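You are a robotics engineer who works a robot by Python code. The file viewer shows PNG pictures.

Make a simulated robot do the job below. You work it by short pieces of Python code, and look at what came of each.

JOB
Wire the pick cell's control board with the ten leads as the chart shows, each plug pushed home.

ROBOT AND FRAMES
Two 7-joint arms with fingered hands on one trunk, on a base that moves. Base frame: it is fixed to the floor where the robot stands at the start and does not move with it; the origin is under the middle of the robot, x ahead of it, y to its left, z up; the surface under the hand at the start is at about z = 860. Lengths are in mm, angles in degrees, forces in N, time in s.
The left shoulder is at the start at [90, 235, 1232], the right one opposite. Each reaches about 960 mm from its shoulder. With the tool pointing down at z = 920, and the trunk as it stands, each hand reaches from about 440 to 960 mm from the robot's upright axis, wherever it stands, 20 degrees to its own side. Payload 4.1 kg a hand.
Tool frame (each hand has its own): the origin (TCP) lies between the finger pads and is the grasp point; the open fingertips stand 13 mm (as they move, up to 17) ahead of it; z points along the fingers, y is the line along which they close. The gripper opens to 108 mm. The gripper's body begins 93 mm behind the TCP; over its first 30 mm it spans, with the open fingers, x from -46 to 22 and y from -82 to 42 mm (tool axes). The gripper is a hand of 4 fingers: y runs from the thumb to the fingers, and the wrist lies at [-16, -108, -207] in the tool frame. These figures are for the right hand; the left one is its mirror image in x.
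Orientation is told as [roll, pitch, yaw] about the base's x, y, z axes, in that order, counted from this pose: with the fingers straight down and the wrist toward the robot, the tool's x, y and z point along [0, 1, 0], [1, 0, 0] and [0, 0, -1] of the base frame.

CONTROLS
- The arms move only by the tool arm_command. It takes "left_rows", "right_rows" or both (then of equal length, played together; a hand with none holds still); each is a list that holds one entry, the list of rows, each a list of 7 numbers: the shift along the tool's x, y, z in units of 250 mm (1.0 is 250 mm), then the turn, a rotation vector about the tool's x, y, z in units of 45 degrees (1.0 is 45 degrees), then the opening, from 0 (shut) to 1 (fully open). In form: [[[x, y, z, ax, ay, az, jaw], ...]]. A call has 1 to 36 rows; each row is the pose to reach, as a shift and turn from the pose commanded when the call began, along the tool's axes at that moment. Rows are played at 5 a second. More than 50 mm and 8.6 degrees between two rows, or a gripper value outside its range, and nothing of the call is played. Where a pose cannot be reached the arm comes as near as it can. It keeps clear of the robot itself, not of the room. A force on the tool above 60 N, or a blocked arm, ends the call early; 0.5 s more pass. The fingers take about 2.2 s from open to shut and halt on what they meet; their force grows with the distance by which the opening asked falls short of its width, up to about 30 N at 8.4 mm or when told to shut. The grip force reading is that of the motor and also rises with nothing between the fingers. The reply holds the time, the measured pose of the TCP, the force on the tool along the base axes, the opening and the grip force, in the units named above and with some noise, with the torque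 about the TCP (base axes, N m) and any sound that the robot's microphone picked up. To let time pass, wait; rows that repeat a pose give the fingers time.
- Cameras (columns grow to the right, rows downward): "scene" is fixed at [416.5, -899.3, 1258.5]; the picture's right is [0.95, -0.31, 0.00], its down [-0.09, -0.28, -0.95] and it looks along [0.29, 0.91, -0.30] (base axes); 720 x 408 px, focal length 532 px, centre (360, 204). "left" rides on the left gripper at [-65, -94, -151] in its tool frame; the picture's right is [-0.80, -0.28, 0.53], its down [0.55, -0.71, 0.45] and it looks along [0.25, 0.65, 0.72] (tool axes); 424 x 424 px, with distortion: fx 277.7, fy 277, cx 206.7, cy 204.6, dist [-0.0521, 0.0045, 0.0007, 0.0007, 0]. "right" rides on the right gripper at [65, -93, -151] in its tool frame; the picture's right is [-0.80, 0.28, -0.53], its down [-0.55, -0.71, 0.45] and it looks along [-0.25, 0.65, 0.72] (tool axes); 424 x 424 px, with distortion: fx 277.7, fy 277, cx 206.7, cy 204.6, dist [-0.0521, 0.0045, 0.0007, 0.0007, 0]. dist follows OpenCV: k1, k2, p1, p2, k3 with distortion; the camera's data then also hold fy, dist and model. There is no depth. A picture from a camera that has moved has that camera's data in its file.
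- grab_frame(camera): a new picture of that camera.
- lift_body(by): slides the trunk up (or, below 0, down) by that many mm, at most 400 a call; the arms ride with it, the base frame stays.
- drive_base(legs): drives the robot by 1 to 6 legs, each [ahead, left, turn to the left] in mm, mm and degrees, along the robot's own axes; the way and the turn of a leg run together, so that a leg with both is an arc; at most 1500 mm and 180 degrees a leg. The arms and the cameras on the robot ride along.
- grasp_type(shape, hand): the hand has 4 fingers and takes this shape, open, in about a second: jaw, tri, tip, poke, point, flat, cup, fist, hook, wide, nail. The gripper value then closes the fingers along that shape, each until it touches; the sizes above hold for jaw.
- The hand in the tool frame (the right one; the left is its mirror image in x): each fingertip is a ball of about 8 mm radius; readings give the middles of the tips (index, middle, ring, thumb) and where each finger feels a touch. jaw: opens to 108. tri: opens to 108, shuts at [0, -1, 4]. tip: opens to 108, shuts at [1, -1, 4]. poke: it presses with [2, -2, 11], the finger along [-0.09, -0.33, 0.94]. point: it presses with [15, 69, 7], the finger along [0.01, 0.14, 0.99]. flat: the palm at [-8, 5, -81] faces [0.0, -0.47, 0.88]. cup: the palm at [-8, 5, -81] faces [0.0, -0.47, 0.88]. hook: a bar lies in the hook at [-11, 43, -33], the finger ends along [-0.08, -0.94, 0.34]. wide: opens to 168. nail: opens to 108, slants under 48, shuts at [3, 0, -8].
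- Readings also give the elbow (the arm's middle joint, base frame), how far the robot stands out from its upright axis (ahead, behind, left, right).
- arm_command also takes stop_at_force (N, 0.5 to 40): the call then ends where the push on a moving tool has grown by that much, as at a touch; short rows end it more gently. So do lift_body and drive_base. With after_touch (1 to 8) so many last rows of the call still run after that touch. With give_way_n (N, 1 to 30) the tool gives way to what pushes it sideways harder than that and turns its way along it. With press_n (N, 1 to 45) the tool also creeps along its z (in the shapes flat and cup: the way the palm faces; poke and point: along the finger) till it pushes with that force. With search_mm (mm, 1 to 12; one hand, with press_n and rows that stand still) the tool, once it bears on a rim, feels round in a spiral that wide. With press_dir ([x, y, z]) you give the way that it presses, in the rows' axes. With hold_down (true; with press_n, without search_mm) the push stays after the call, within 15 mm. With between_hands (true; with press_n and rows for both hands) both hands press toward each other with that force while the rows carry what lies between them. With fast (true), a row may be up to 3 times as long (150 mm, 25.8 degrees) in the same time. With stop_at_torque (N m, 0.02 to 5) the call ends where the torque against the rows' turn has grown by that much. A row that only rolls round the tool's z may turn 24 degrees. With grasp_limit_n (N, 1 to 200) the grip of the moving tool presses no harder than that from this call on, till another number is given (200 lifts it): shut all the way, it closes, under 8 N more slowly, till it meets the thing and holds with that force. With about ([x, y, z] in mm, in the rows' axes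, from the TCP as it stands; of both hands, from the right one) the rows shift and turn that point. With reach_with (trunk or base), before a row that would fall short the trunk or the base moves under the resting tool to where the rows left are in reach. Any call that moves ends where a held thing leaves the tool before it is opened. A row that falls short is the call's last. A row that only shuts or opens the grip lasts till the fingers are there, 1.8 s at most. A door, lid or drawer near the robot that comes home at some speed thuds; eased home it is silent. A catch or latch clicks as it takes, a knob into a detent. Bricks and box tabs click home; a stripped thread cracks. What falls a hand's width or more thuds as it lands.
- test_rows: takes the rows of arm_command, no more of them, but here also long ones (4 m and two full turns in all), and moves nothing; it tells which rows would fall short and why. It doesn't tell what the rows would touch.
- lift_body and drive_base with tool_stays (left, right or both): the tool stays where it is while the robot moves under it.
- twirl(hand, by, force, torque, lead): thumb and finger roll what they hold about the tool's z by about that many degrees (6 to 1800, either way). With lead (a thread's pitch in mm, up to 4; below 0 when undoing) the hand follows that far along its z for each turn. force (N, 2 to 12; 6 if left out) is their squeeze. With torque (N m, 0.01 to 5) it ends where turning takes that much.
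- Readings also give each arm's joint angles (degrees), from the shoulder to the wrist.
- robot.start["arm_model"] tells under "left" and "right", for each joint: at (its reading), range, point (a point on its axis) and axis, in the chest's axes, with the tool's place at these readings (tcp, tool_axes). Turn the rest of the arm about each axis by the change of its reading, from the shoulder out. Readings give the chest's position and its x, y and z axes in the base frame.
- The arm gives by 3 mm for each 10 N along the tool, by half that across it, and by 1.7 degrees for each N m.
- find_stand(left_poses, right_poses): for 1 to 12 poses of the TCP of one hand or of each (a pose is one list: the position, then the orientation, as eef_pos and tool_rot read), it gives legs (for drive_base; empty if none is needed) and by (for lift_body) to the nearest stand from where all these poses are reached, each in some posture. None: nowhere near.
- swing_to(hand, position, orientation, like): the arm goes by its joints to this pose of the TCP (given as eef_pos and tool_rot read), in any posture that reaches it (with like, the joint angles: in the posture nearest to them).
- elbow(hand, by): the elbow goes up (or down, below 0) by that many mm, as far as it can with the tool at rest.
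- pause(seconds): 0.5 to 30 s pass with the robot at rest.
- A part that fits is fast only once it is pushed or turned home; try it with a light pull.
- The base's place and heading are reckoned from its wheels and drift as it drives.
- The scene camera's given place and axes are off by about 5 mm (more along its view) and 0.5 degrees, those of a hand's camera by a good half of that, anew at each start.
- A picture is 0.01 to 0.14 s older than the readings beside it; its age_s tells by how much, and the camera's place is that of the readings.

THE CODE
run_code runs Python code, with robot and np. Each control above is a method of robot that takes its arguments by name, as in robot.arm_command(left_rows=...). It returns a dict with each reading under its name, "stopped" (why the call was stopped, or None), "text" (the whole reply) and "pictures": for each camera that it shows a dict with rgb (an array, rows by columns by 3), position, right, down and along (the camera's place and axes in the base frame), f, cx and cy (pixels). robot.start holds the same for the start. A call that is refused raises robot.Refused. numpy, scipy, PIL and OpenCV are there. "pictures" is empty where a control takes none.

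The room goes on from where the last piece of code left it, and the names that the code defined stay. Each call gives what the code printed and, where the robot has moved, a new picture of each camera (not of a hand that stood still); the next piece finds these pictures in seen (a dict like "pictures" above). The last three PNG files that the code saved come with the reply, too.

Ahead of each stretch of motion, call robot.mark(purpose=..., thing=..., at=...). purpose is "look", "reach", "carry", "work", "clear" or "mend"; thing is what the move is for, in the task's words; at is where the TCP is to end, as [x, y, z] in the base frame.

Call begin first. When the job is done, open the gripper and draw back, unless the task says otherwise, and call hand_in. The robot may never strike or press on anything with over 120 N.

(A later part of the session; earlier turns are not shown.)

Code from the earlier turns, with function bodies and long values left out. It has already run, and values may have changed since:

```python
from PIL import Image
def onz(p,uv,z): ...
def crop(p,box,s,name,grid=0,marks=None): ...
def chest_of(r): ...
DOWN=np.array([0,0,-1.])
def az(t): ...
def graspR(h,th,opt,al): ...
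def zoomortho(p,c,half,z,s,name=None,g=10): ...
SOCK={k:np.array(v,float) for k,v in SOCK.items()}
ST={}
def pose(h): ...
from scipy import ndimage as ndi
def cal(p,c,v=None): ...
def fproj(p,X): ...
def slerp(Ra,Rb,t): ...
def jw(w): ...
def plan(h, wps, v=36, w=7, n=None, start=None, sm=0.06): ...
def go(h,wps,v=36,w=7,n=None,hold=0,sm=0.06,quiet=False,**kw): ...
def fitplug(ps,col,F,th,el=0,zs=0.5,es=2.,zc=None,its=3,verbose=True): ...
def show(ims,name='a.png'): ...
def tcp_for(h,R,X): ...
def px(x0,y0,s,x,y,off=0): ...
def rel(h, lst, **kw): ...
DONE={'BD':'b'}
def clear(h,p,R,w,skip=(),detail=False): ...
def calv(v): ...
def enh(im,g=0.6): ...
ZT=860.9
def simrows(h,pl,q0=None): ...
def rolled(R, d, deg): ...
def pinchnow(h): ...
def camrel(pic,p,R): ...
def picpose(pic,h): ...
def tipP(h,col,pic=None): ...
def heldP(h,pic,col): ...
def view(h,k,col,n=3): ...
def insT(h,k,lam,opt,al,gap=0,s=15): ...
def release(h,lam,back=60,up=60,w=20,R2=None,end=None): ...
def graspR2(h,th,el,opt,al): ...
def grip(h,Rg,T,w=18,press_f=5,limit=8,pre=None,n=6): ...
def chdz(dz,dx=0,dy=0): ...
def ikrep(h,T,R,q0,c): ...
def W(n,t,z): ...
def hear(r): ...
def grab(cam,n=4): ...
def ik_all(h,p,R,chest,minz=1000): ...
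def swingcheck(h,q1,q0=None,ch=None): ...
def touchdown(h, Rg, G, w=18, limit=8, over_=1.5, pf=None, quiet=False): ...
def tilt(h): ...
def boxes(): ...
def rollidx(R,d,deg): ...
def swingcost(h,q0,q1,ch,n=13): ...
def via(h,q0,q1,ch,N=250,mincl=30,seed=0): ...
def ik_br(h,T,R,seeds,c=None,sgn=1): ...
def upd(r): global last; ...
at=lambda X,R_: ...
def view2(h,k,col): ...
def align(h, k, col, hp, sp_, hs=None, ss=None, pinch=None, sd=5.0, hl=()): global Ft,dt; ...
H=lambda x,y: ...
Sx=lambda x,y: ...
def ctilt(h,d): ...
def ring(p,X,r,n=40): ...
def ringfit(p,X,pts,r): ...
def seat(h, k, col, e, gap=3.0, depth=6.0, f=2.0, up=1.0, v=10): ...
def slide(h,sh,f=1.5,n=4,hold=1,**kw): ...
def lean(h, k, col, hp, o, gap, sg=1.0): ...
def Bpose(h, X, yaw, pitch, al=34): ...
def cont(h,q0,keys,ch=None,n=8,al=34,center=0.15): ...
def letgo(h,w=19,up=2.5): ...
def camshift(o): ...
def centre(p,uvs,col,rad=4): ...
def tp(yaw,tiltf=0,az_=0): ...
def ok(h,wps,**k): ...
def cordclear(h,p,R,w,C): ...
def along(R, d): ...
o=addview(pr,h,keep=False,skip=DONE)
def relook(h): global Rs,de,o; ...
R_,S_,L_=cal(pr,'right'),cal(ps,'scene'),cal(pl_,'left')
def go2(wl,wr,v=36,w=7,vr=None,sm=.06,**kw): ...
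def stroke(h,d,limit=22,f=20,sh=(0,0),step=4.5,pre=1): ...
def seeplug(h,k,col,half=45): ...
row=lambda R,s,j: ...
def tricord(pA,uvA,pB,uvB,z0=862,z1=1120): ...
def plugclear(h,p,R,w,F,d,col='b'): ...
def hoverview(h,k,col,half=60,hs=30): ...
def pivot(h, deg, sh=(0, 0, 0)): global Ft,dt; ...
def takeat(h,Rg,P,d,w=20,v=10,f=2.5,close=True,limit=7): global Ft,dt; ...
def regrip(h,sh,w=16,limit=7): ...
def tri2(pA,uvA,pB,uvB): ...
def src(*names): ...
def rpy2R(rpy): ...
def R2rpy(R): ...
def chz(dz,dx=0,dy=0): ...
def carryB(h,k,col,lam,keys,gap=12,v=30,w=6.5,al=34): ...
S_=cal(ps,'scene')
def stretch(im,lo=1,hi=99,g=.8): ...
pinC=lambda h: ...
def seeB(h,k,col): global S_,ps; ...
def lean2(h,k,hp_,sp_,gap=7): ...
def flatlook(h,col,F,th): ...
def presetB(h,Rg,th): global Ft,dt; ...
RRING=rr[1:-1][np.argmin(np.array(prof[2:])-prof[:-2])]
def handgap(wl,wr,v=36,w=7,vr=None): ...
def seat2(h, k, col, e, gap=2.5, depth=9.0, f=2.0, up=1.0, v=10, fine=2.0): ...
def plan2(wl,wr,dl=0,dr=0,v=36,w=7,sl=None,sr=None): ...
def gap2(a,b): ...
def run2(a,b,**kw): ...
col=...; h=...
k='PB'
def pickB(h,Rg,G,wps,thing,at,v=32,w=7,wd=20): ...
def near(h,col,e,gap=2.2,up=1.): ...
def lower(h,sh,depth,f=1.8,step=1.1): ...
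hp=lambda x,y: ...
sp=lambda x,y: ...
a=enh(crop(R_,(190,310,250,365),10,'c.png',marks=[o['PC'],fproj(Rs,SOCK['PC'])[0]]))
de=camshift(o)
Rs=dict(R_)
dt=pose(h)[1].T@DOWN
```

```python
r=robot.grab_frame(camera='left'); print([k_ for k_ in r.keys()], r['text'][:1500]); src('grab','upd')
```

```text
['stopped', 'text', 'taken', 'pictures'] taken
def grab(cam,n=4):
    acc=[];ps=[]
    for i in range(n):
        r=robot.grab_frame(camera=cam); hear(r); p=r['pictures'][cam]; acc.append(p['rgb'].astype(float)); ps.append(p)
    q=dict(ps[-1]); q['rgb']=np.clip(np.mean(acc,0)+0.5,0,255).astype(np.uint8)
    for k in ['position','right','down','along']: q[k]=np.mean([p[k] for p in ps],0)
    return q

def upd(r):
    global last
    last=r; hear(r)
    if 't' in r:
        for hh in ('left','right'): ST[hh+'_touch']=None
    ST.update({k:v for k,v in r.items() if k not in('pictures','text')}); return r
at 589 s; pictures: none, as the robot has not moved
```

```python
robot.mark(purpose='work',thing='second red lead, plug into POWER SUPPLY: B',at=[785.,286.,924.])
stroke(h,11.5,limit=20,f=17,sh=(.9,.5)); seeB(h,k,col)
```

```text
t 590.3 left pos [786.1, 284.5, 927.6] rot [-37.2, -1.8, 110.4] F [-1.6, -2.9, 3.3] T [0.02, 0.0, 0.01] open 7.0 grip 20.4 q [78.9, 40.2, -99.9, 83.8, -126.3, 98.1, 9.7] tips [-2.0, 12.5, 4.8] [-1.5, -10.0, 2.7] stopped stopped in row 4 (left hand): the force on the tool changed by as much as was asked; the commanded pose now lies on the row's line, as far along as the tool got
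   >> left_touch: [[-1.7, 7.7, 3.5], -, -, [-1.6, -5.1, 3.6]]
   >> left joints allow a turn about the tool's z of: [90.0, -230.0]
   >> stopped in row 4 (left hand): the force on the tool changed by as much as was asked; the commanded pose now lies on the row's line, as far along as the tool got
moved [ 1.3 -0.1 -2.6]
tilt idx -12 thumb 7 mean -2 | axial -0.7 0.5 | touch dist 12.8 tips 22.6
left LP(-0.2,0.7|0.02)
de [ 0.4 -0.3 -0.2]
tip-sock [ 2.6  0.1 -3.9]
scene crop [341 160] x20 off 804
at 590 s; pictures: scene, c.png, a.png
```

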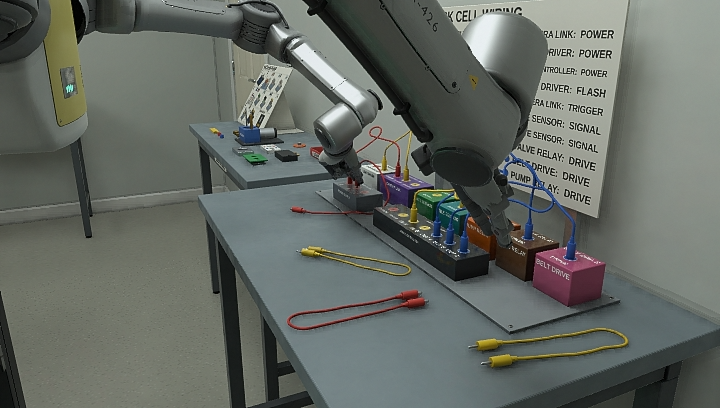

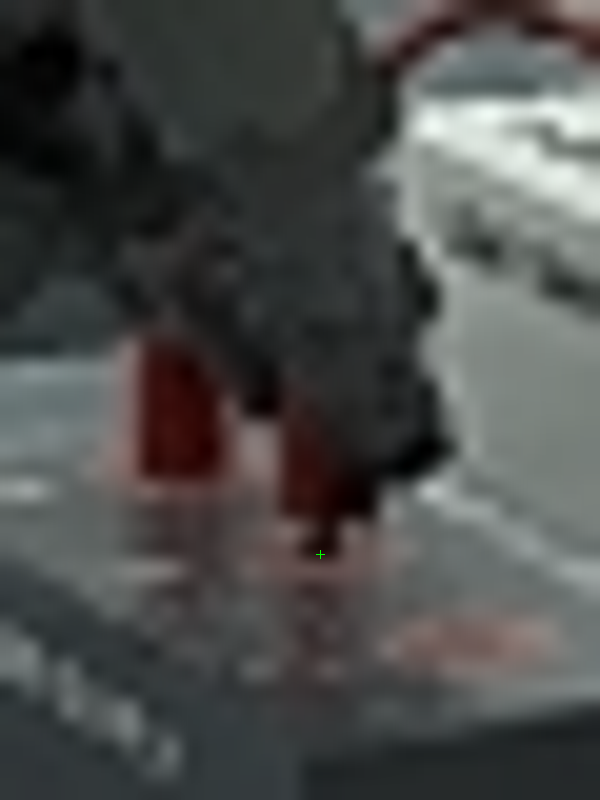

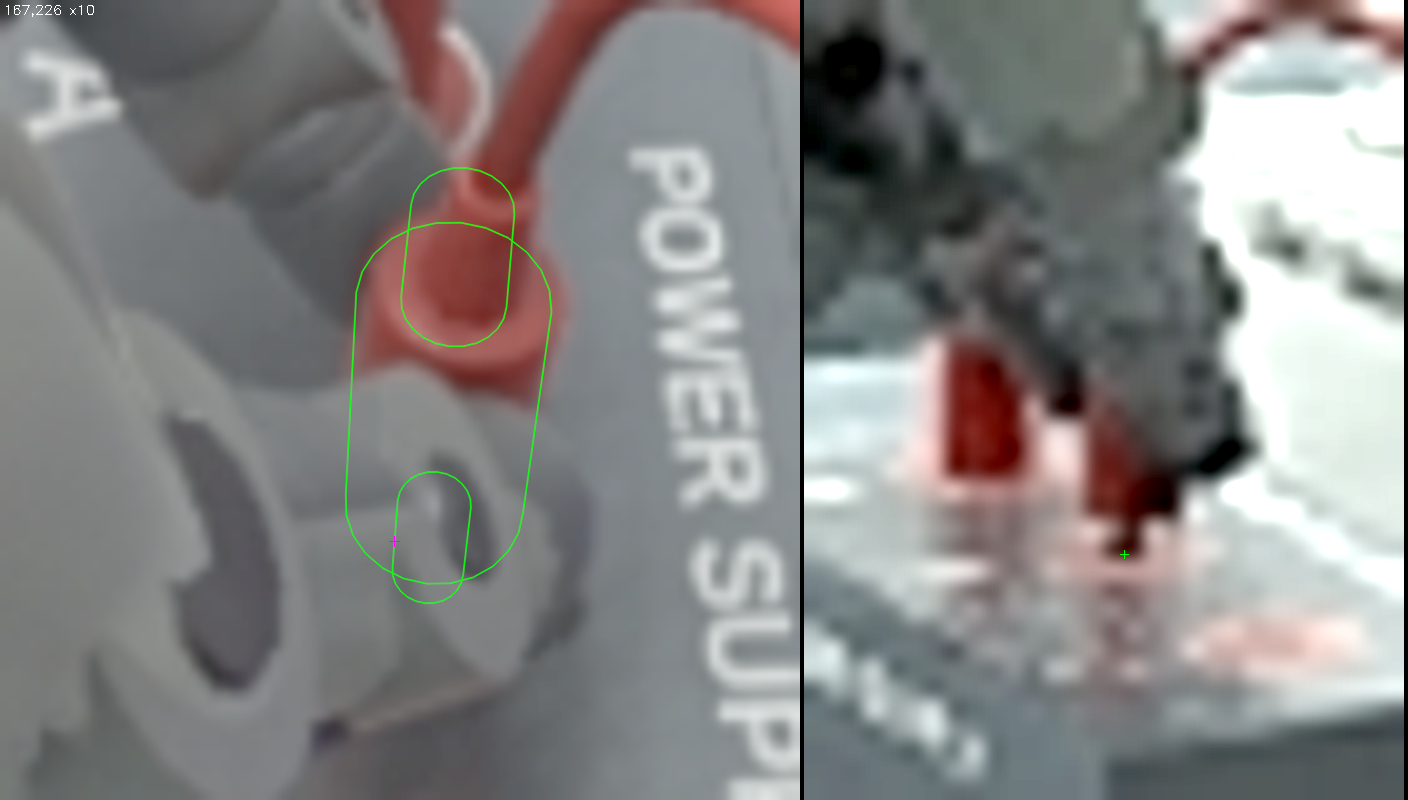

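```python
hp=lambda x,y:px(167,226,10,x,y); sp=lambda x,y:px(341,160,20,x,y,804)
g=R_['rgb'].astype(float); 
def ringc(p,X,r=RRING):
    # centre of a socket by its white rim
    gsum=p['rgb'].astype(float).min(2); A=np.array([az(a) for a in range(0,360,10)])
    f=lambda c:-np.mean(ndi.map_coordinates(gsum,fproj(p,X+[c[0],c[1],0]+(r-.35)*A)[:,::-1].T,order=1))
    from scipy.optimize import minimize
    best=min(((f((a,b)),a,b) for a in np.arange(-4,4.1,.5) for b in np.arange(-4,4.1,.5))); s=minimize(f,best[1:],method='Nelder-Mead'); return fproj(p,X+[s.x[0],s.x[1],0])[0]
o['PC']=ringc(R_,SOCK['PC']); de=camshift(o); print(o,de); Rs=dict(R_); Rs['position']=R_['position']+de
u,gap,tc=lean2(h,k,[(-25,hp(470,290),.5),(-35,hp(497,195),1.)],[(0,sp(1132,513),.25)],gap=5)
```

```text
{'LP': array([308.8, 170.8]), 'PC': array([210.3, 340.1])} [ 0.4 -0.1 -0.4]
top leans [11.2  5.2] gap 5.2 sd [1.  1.9 0.6] res [-0.1  0.1  0.2 -0.1 -0.7 -0.1  0.1]
tip centres - socket [ 0.2  2.4 20.4]
at 590 s; pictures: none, as the robot has not moved
```

```python
rel(h,[([-1.4,-.9,.5],0.),([-2.7,-1.8,.5],0.)]); print(ST[h+'_ft_force']); ctilt(h,dt)
stroke(h,11,limit=20,f=17,sh=(0,0),pre=0,step=3.7); seeB(h,k,col)
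```

```text
[1.4, -1.1, 4.1]
tilt idx -2 thumb 20 mean 9 | axial -1.9 0.2 | touch dist 13.1 tips 22.6
   !! heard: snap
t 592.3 left pos [782.9, 283.5, 922.9] rot [-36.8, -1.8, 110.5] F [-0.8, -1.7, 14.8] T [0.05, -0.07, 0.0] open 7.7 grip 19.8 q [78.4, 39.8, -99.9, 83.1, -126.4, 97.8, 9.7] tips [-2.0, 12.5, 4.8] [-1.5, -10.0, 2.7] stopped None
   >> left_touch: [[-1.1, 7.9, 4.3], -, -, [-2.5, -4.7, 3.3]]
   >> left joints allow a turn about the tool's z of: [90.0, -230.0]
   >> heard: snap
moved [-2.5 -2.1 -5.3]
tilt idx -13 thumb 12 mean -0 | axial 0.3 -0.3 | touch dist 12.7 tips 22.6
left LP(0.5,-0.9|0.02)
de [-0.6  0.5  0.3]
tip-sock [ 0.  -0.6 -9.1]
scene crop [341 160] x20 off 804
at 592 s; pictures: scene, left, c.png, a.png
```

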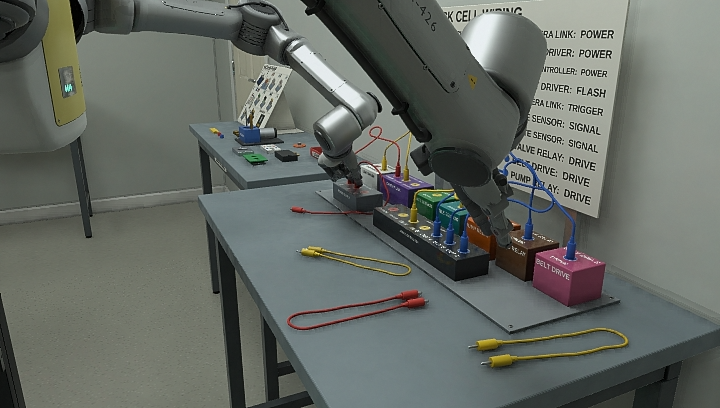

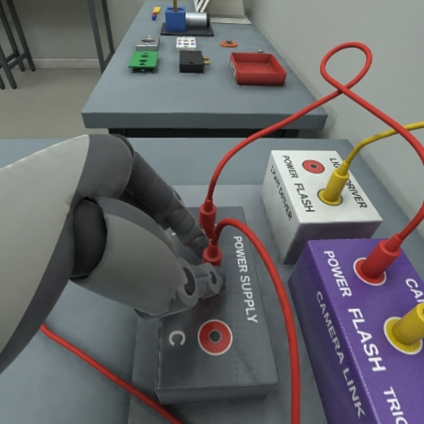

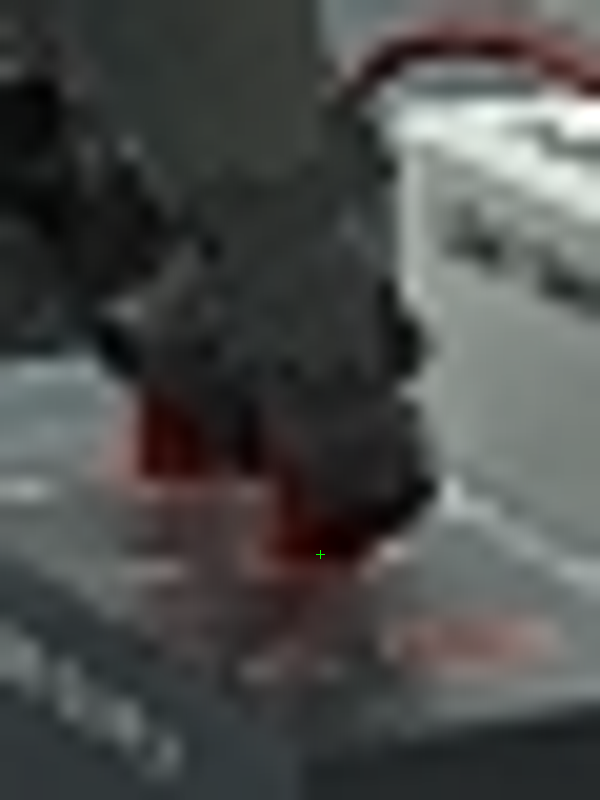

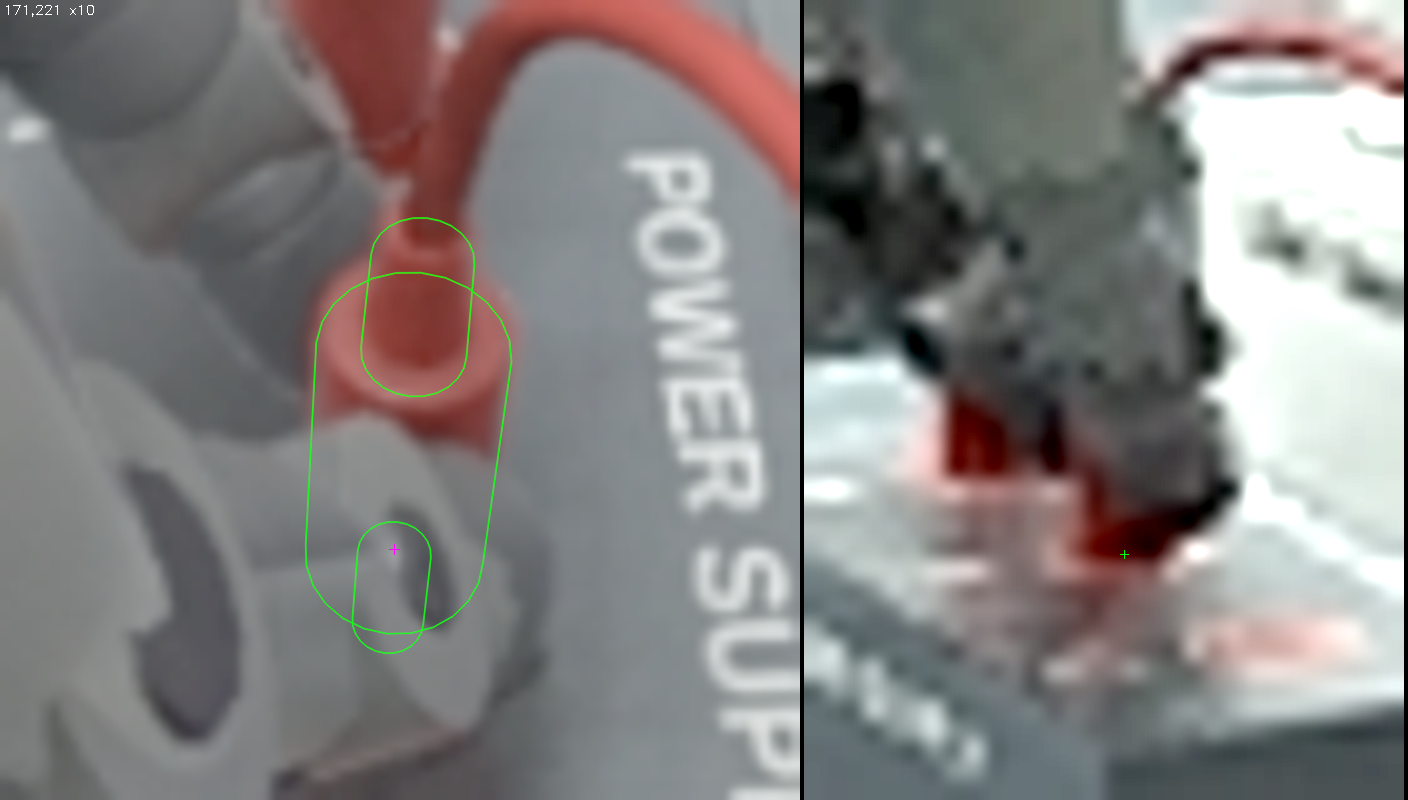

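```python
DONE['PB']='r'
prr=grab('right',4); RR_=cal(prr,'right')
print(onz(S_,np.array([[297,209.5]]),867.2))
a=enh(zoomortho(S_,(700,230),120,ZT+5,3.4,g=20)); b=enh(crop(S_,(280,115,430,225),7,'c.png',grid=10)); show([a,b])
Image.fromarray(enh(np.array(Image.fromarray(R_['rgb']).resize((1060,1060),Image.BICUBIC)))).save('b.png')
```

```text
[[637.3 278.5 867.2]]
at 592 s; pictures: c.png, a.png, b.png
```

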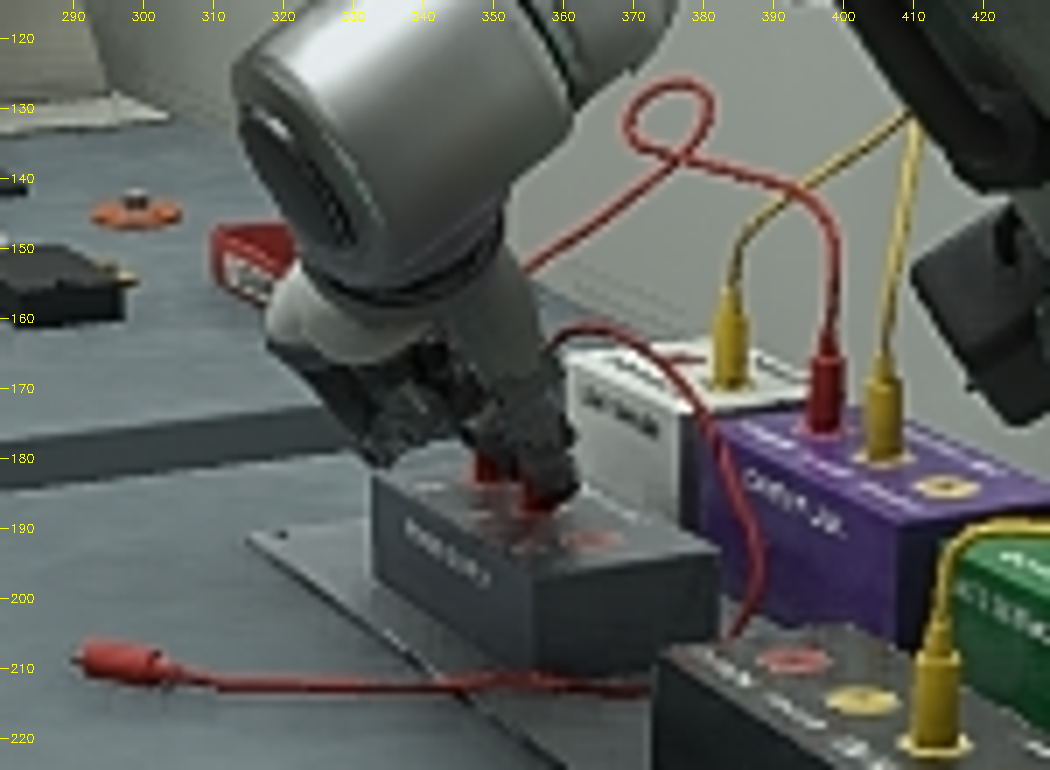

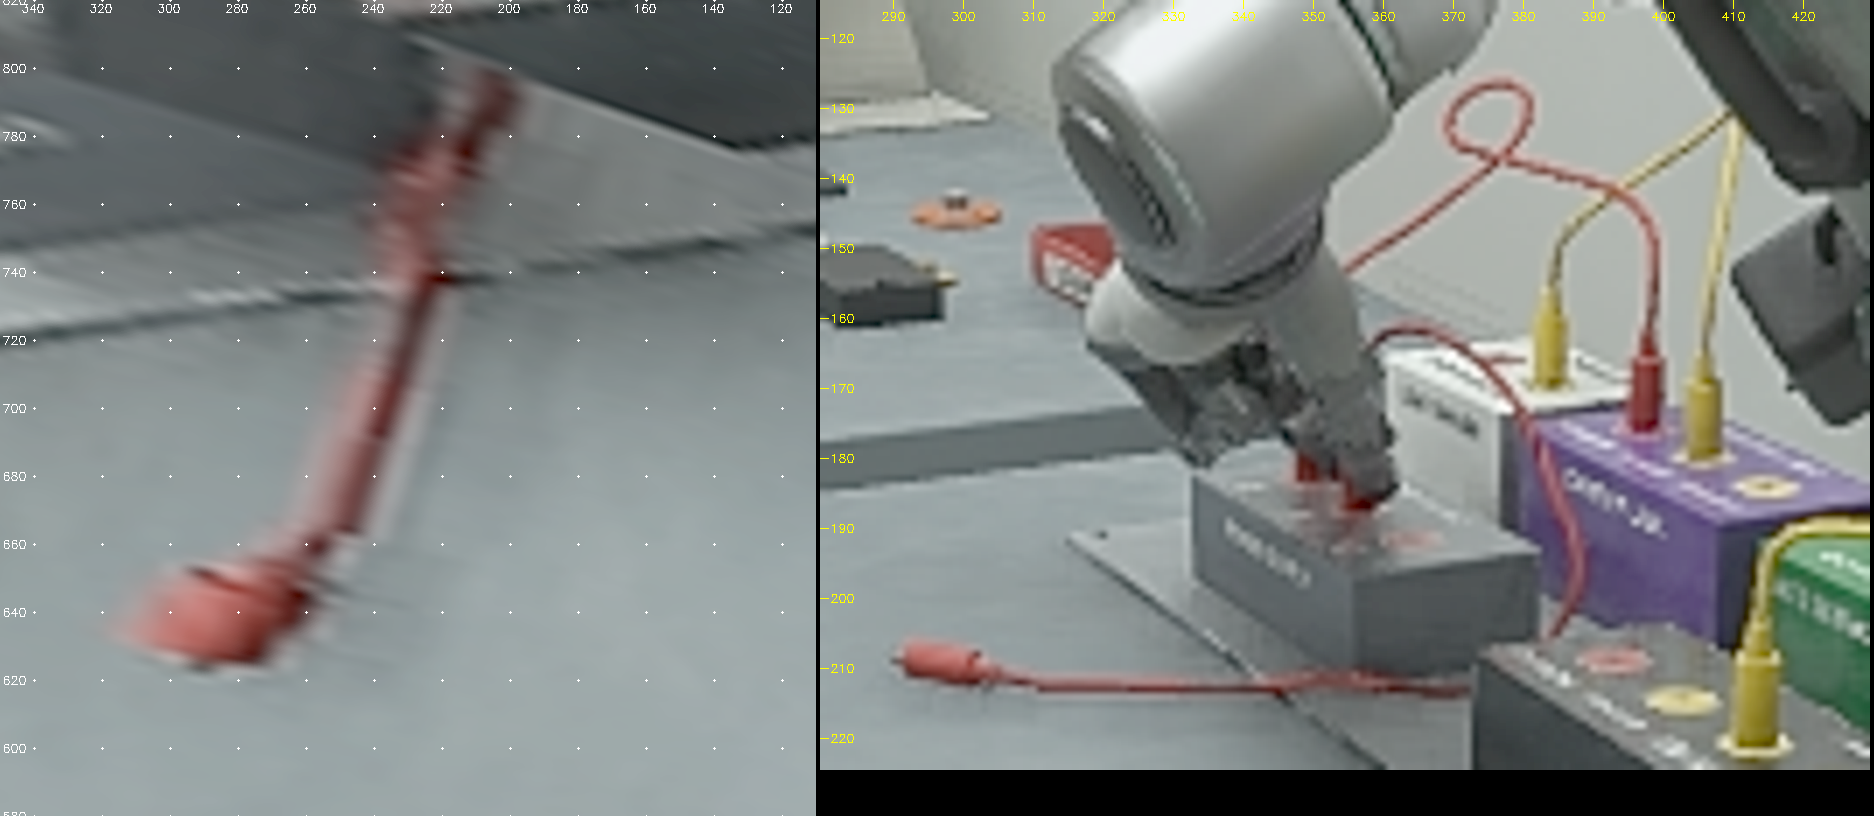

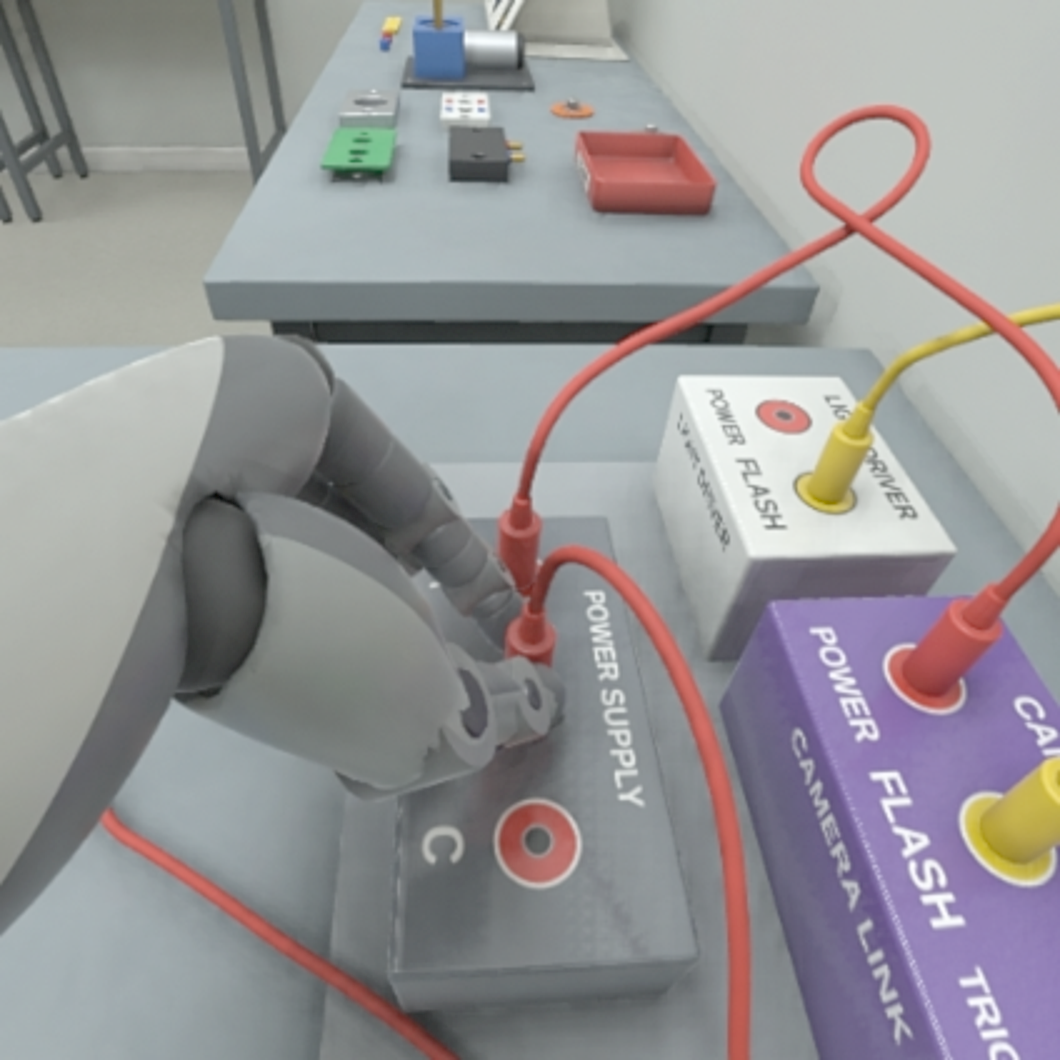

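```python
hp=lambda x,y:px(0,0,2.5,x,y); sp=lambda x,y:px(280,115,7,x,y,820)
A1=[hp(*a) for a in [(640,338),(720,300),(800,258),(870,212),(915,165)]]; B1=[sp(*a) for a in [(1345,272),(1400,238),(1460,198),(1505,160),(1530,120)]]
C1=tri2(Rs,A1,S_,B1)
A2=[hp(*a) for a in [(812,150),(830,200),(900,255),(980,305),(1050,380)]]; B2=[sp(*a) for a in [(1462,95),(1447,125),(1470,150),(1510,162),(1570,175),(1630,195),(1655,240),(1650,310)]]
C2=tri2(Rs,A2,S_,B2)
ARR=np.vstack([[SOCK['PA']+[0,0,35]],[SOCK['PA']+[3,4,65]],C1,C2,[SOCK['CP']+[0,0,40]]])
Fn,thn,_=fitplug([S_],'r',[628,288,867.2],137,zs=.2,es=.3)
G=Fn-15*az(thn); G[2]=868.5; T,Rg=Bpose(h,G,thn,0); print(clear(h,T,Rg,20,('table',),True))
for lam in (90,105,120,135,150,165):
    Ti,Ri=Bpose(h,SOCK['LP']+[0,0,15],lam,90); print(lam,clear(h,Ti,Ri,10,('L',),True),cordclear(h,Ti,Ri,10,ARR),cordclear(h,Ti+[0,0,20],Ri,10,ARR),ikrep(h,Ti,Ri,[85,50,-105,85,-140,70,-30],chest_of(ST)))
```

```text
[811.3 362.6 977.1] d 0.0 range [[810.0, 357.0, 980.0], [812.0, 369.0, 974.0]]
[834.8 375.9 984.2] d 0.0 range [[833.0, 370.0, 987.0], [836.0, 382.0, 981.0]]
[860.1 392.6 992. ] d 0.0 range [[858.0, 386.0, 995.0], [863.0, 400.0, 989.0]]
[ 880.8  403.7 1003.8] d 0.0 range [[877.0, 395.0, 1007.0], [885.0, 412.0, 1001.0]]
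[ 895.1  417.2 1014.9] d 0.3 range [[889.0, 404.0, 1019.0], [902.0, 431.0, 1011.0]]
[ 872.4  448.3 1007.7] d 0.0 range [[841.0, 355.0, 1034.0], [883.0, 481.0, 999.0]]
[ 866.1  400.2 1007.5] d 0.0 range [[814.0, 265.0, 1053.0], [871.0, 413.0, 1003.0]]
[ 876.3  366.  1006.6] d 0.0 range [[872.0, 358.0, 1010.0], [880.0, 374.0, 1004.0]]
[ 885.1  336.9 1008.4] d 0.0 range [[881.0, 330.0, 1012.0], [965.0, 458.0, 951.0]]
[910.3 333.8 992.1] d 0.0 range [[875.0, 292.0, 1017.0], [915.0, 339.0, 989.0]]
plug F [629.3 288.1 867.2] th 131.7 el -0.0 dr [-0.5] rms 0.14
(28.1, 'psu', [-5.0, 25.0, -100.0])
90 (24.5, 'archY', [-7.0, 33.0, -34.0]) (np.float64(5.6), [2.0, -30.0, -68.0]) (np.float64(-1.6), [10.0, -4.0, -50.0]) e 0/0 mg 11 q [84, 52, -136, 47, -147, -37, -50] elb [ 536.  441. 1328.] arm 86
105 (27.3, 'plugLF', [-1.0, -14.0, 2.0]) (np.float64(6.8), [-10.0, 34.0, -74.0]) (np.float64(0.4), [10.0, -4.0, -50.0]) e 0/0 mg 12 q [88, 57, -135, 60, -138, -19, -51] elb [ 522.  457. 1357.] arm 86
120 (23.9, 'plugLF', [-1.0, -14.0, 2.0]) (np.float64(-0.2), [-10.0, 34.0, -74.0]) (np.float64(0.1), [10.0, 32.0, -60.0]) e 0/0 mg 19 q [85, 62, -128, 68, -114, -2, -72] elb [ 501.  484. 1357.] arm 86
135 (20.3, 'plugLF', [-1.0, -20.0, 5.0]) (np.float64(-8.8), [-10.0, 34.0, -74.0]) (np.float64(-5.4), [10.0, 32.0, -60.0]) e 0/0 mg 29 q [57, 68, -73, 77, -135, 33, -73] elb [ 440.  538. 1264.] arm 86
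150 (16.1, 'plugLF', [-1.0, -20.0, 5.0]) (np.float64(-5.2), [-9.0, 35.0, -62.0]) (np.float64(-8.4), [0.0, -21.0, -32.0]) e 0/0 mg 20 q [65, 65, -84, 82, -144, 47, -47] elb [ 467.  518. 1286.] arm 86
165 (13.3, 'plugLF', [-1.0, -20.0, 5.0]) (np.float64(-12.1), [2.0, -26.0, -48.0]) (np.float64(-12.3), [0.0, -21.0, -32.0]) e 0/0 mg 24 q [75, 60, -96, 81, -140, 59, -29] elb [ 505.  482. 1310.] arm 86
at 592 s; pictures: none, as the robot has not moved
```

```python
pa,Ra=pose(h)
wps=[(pa+[0,0,8]-Ra[:,2]*42,Ra,jw(20)),(np.array([690,275,965]),slerp(Ra,Rg,.45),jw(20)),(np.array([645,277,930]),slerp(Ra,Rg,.88),jw(20)),(T+[0,0,22],Rg,jw(20))]
pl=plan(h,wps,start=(pa+[0,0,4],Ra,jw(20))); simrows(h,pl); print([clear(h,a,b,20,('table',),True)[:2] for a,b,j in pl[::2]])
if ok(h,wps):
    robot.mark(purpose='clear',thing='second red lead, plug in POWER SUPPLY: B',at=[float(x) for x in wps[0][0]])
    letgo(h,20,up=5)
    robot.mark(purpose='reach',thing='second red lead, other plug',at=[float(x) for x in T])
    go(h,wps,grasp_limit_n=7); F,th=flatlook(h,col,Fn,thn)
```

```text
sim: q [82, 28, -115, 76, -109, 105, -89] worst 0 minmarg 9 arm 105 maxstep 7 elbow [ 590.  291. 1268.]
[(1.6, 'plugPB'), (25.4, 'cordPB'), (44.0, 'cordPB'), (57.9, 'psu'), (67.5, 'cordPA'), (67.9, 'cordPB'), (63.4, 'cordPB'), (60.8, 'cordPB'), (52.0, 'psu'), (37.0, 'psu')]
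20 rows: every row is in reach
released [0.1, 0.8, 1.0] None
t 598.3 left pos [642.2, 275.9, 892.3] rot [56.0, -0.4, 41.7] F [0.4, -1.1, -0.6] T [0.0, -0.03, 0.01] open 19.7 grip 0.1 q [84.8, 26.7, -120.1, 77.9, -104.6, 102.5, -86.0] tips [-0.5, 17.9, 3.3] [0.9, -18.8, 4.0] stopped None
   >> left joints allow a turn about the tool's z of: [80.0, -50.0]
   err [ 1.1  0.5 -0.4] ang 0.4
plug F [628.9 286.9 867.6] th 133.6 el 0.0 dr [-0.4 -0.6] rms 0.08
plug F [628.7 287.9 867.3] th 133.6 el 0.0 dr [-0.4] rms 0.06
at 598 s; pictures: scene, left, a.png
```

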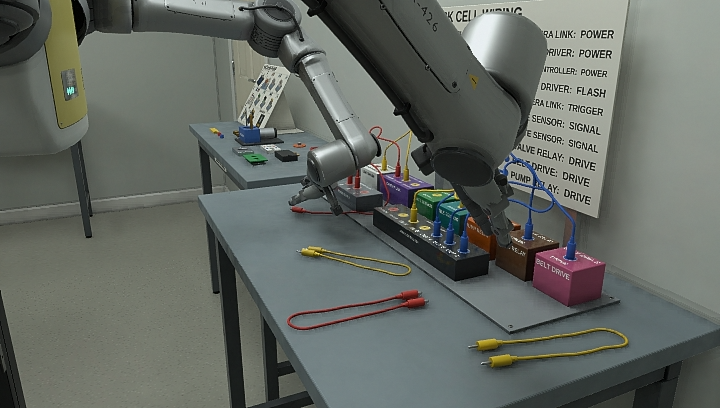

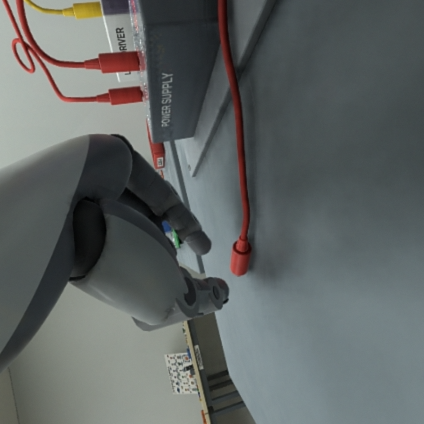

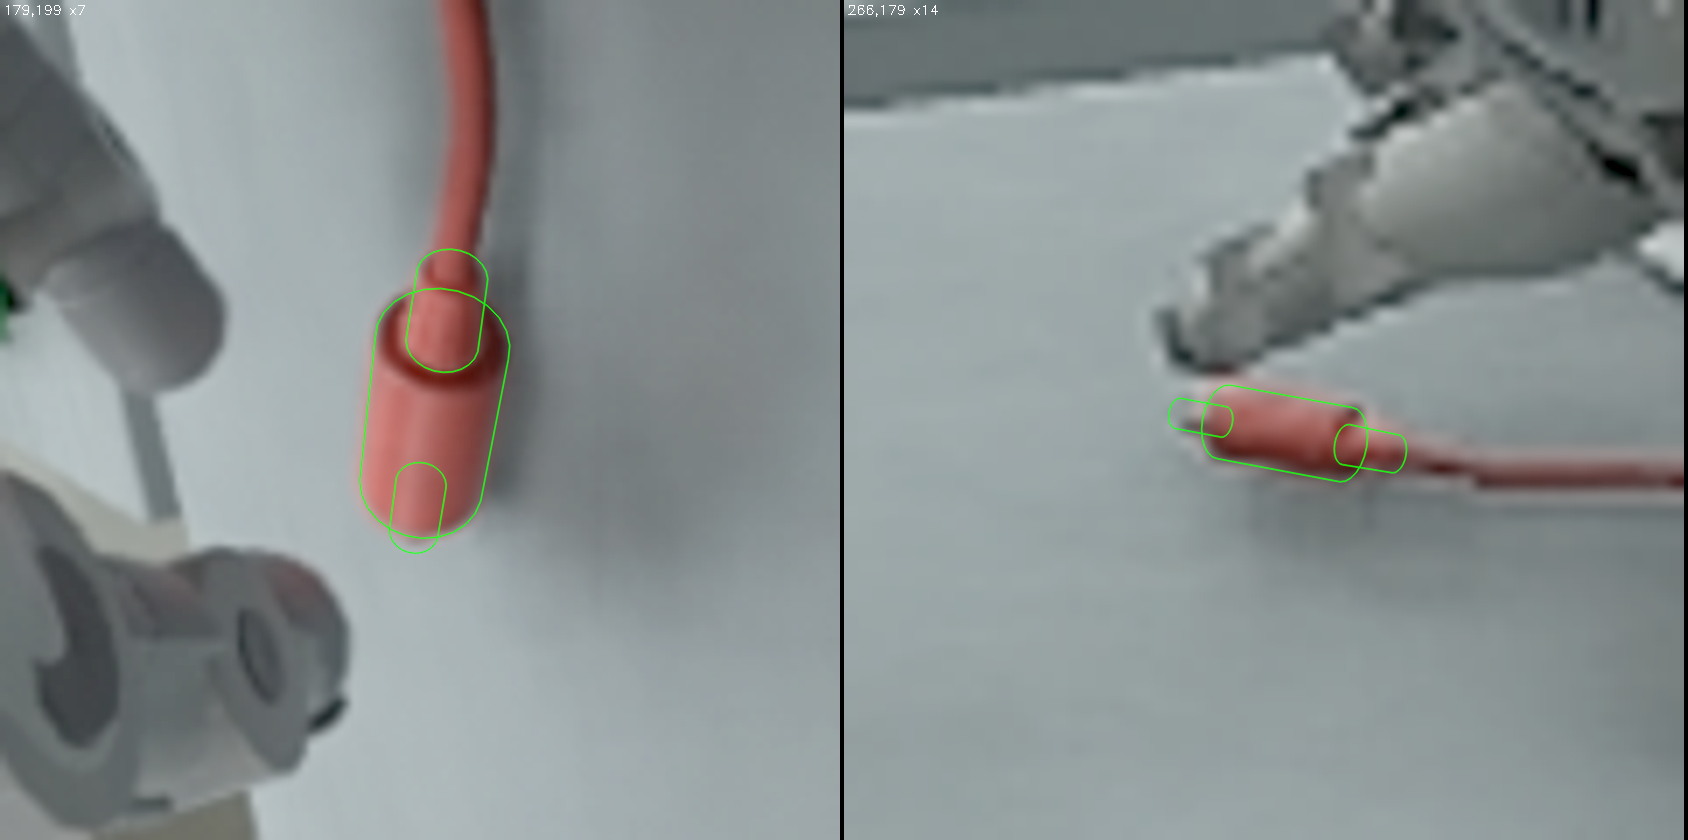

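```python
k='LP'; lam=138; yaw=133
G=F-15*az(th); G[2]=867.2; Rg=graspR(h,yaw,'B',34); presetB(h,Rg,th)
keys=[([640,290,935],133,25),([670,400,1075],135,72),([765,480,1020],138,88),([830,455,962],138,90)]
wps,Ti=carryB(h,k,col,lam,keys,gap=9); T=tcp_for(h,Rg,G)
pl=plan(h,[(T,Rg,0)]+wps,v=34,w=7); simrows(h,pl); print([clear(h,a,b,8,('table','board'),True)[:2] for a,b,j in pl[::2]]); print([cordclear(h,a,b,8,ARR)[0] for a,b,j in pl[::2]])
if pickB(h,Rg,G,wps,'second red lead, other plug to LIGHT DRIVER: POWER',Ti,v=34): seeB(h,k,col)
```

```text
sim: q [80, 68, -106, 82, -139, 30, -46] worst 0 minmarg 13 arm 96 maxstep 7 elbow [ 478.  513. 1346.]
[(34.9, 'psu'), (32.6, 'psu'), (54.1, 'psu'), (71.4, 'cordPB'), (81.9, 'cordPA'), (105.3, 'cordPA'), (127.6, 'cordPA'), (130.8, 'cordPA'), (124.2, 'cordPA'), (92.9, 'L'), (37.3, 'L'), (24.8, 'archY')]
[np.float64(93.2), np.float64(91.6), np.float64(86.4), np.float64(87.0), np.float64(92.6), np.float64(116.7), np.float64(139.4), np.float64(140.6), np.float64(116.6), np.float64(73.7), np.float64(30.2), np.float64(-7.3)]
23 rows: every row is in reach
down [-0.3  1.1  1.6] [-0.4, 0.6, 2.1] stop [[-2.5, 18.6, 13.0], None, None, None]
t 602.0 left pos [641.3, 274.4, 870.8] rot [55.9, -0.1, 42.7] F [0.4, 1.3, 4.1] T [0.06, -0.02, -0.03] open 4.2 grip 8.2 q [82.5, 25.2, -120.2, 74.3, -104.8, 101.5, -86.4] tips [-1.7, 10.2, 5.4] [-0.2, -12.6, 3.0] stopped None
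   >> left_touch: [[-2.3, 9.5, 7.6], -, -, [-0.9, -8.2, 5.5]]
   >> left joints allow a turn about the tool's z of: [80.0, -50.0]
moved [-0.7 -1.3  0.7]
contact vec idx [-0.6 -0.7  2.2] thumb [-0.7  4.4  2.5] touch dist 17.9 tips 23.0
[[-0.4, 6.3, 6.2], None, None, [-1.2, -6.7, 4.5]]
tilt idx -9 thumb 13 mean 2 | axial 1.4 -0.5 | touch dist 13.1 tips 23.4
t 608.1 left pos [870.4, 405.1, 964.1] rot [-33.9, -0.1, 48.3] F [0.0, 0.2, -0.5] T [0.0, 0.01, -0.02] open 5.8 grip 3.8 q [80.4, 69.1, -105.7, 84.3, -139.8, 31.3, -46.0] tips [-1.7, 10.2, 5.4] [0.1, -12.5, 2.2] stopped None
   >> left_touch: [[-1.8, 5.8, 5.0], -, -, [-0.7, -6.6, 5.2]]
   >> left joints allow a turn about the tool's z of: [130.0, -130.0]
   err [-3.8  0.7  1.9] ang 0.4
tilt idx -2 thumb 22 mean 10 | axial -0.4 2.0 | touch dist 12.5 tips 23.0
left 
de [0. 0. 0.]
tip-sock [-4.2  2.3  9.8]
scene crop [361 139] x20 off 804
at 608 s; pictures: scene, left, c.png, a.png
```

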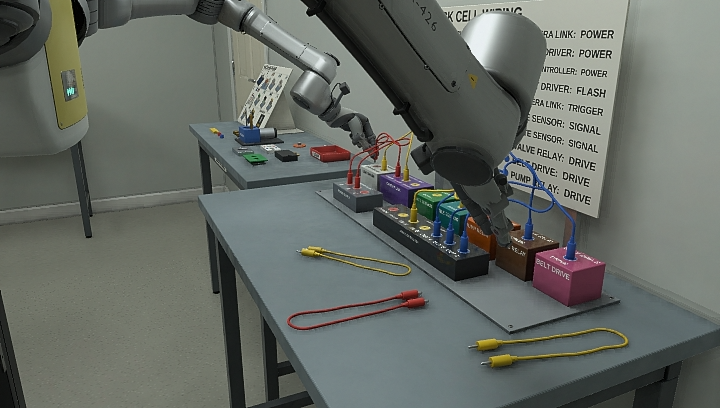

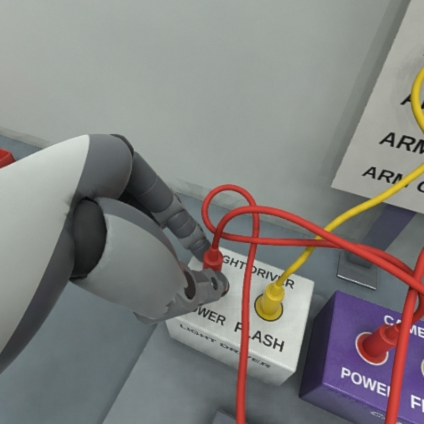

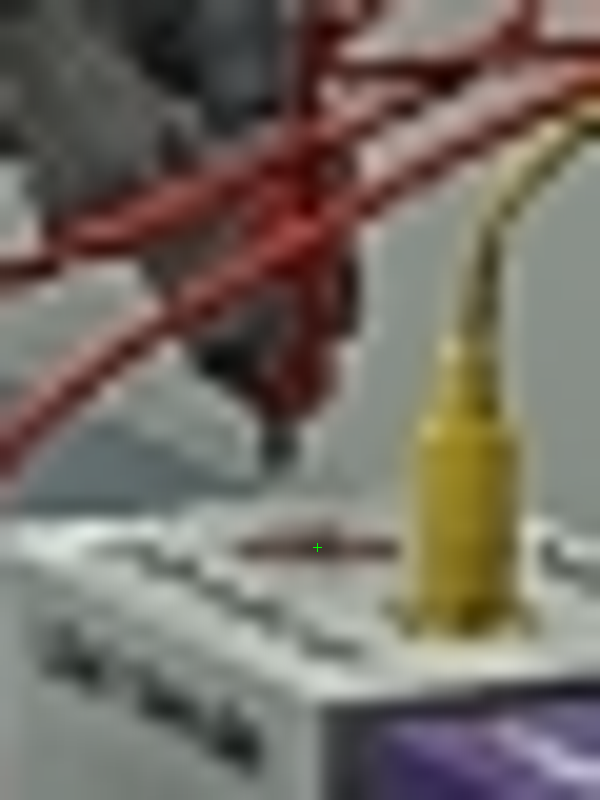

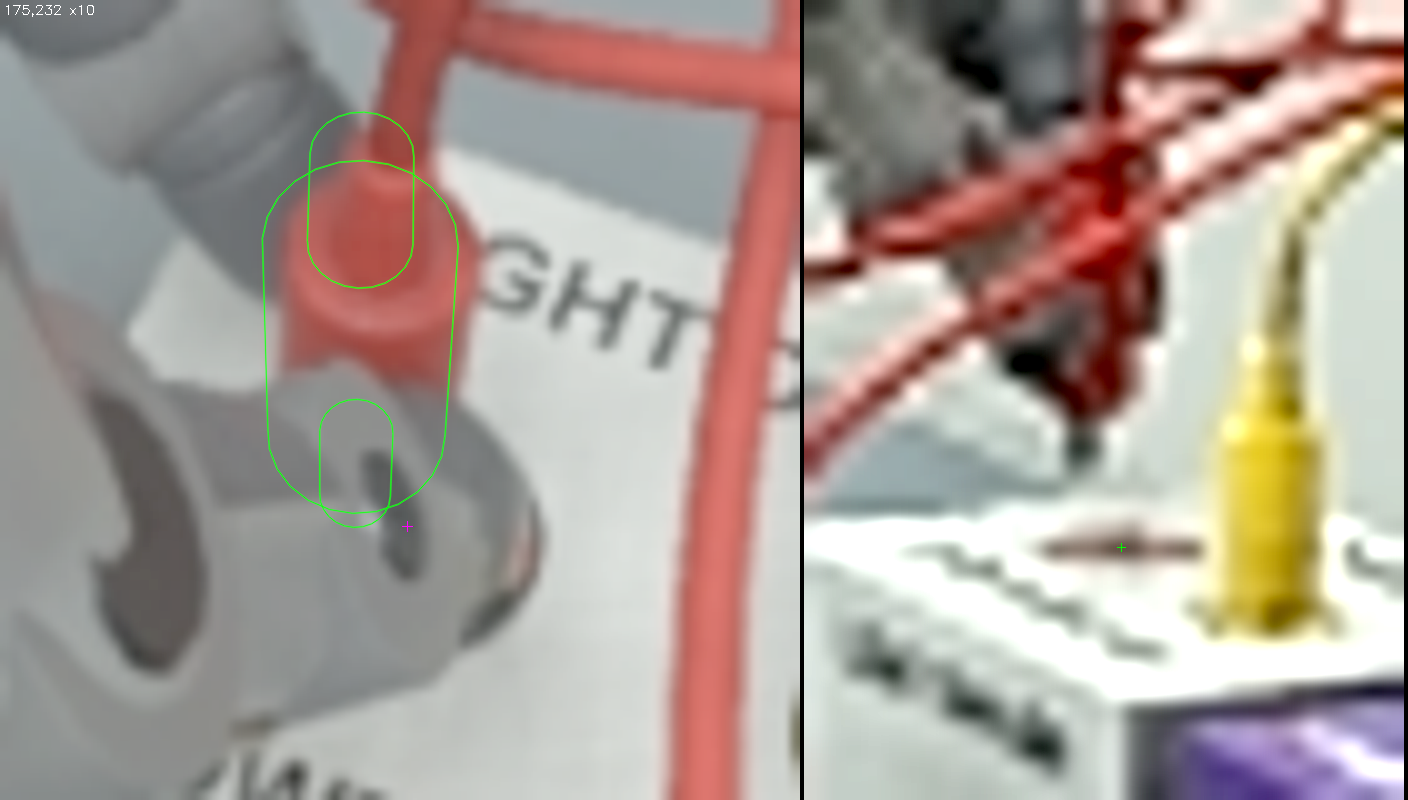

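```python
def ringmarks(p,ks,r=RRING): return [u for a in ks for u in fproj(p,SOCK[a]+r*np.array([az(t) for t in range(0,360,30)]))]
a=enh(crop(R_,(240,275,300,335),13,'c.png',marks=ringmarks(R_,['LF']))); b=enh(crop(R_,(345,315,405,375),13,'c.png',marks=ringmarks(R_,['CP']))); show([a,b])
```

```text
at 608 s; pictures: c.png, a.png
```

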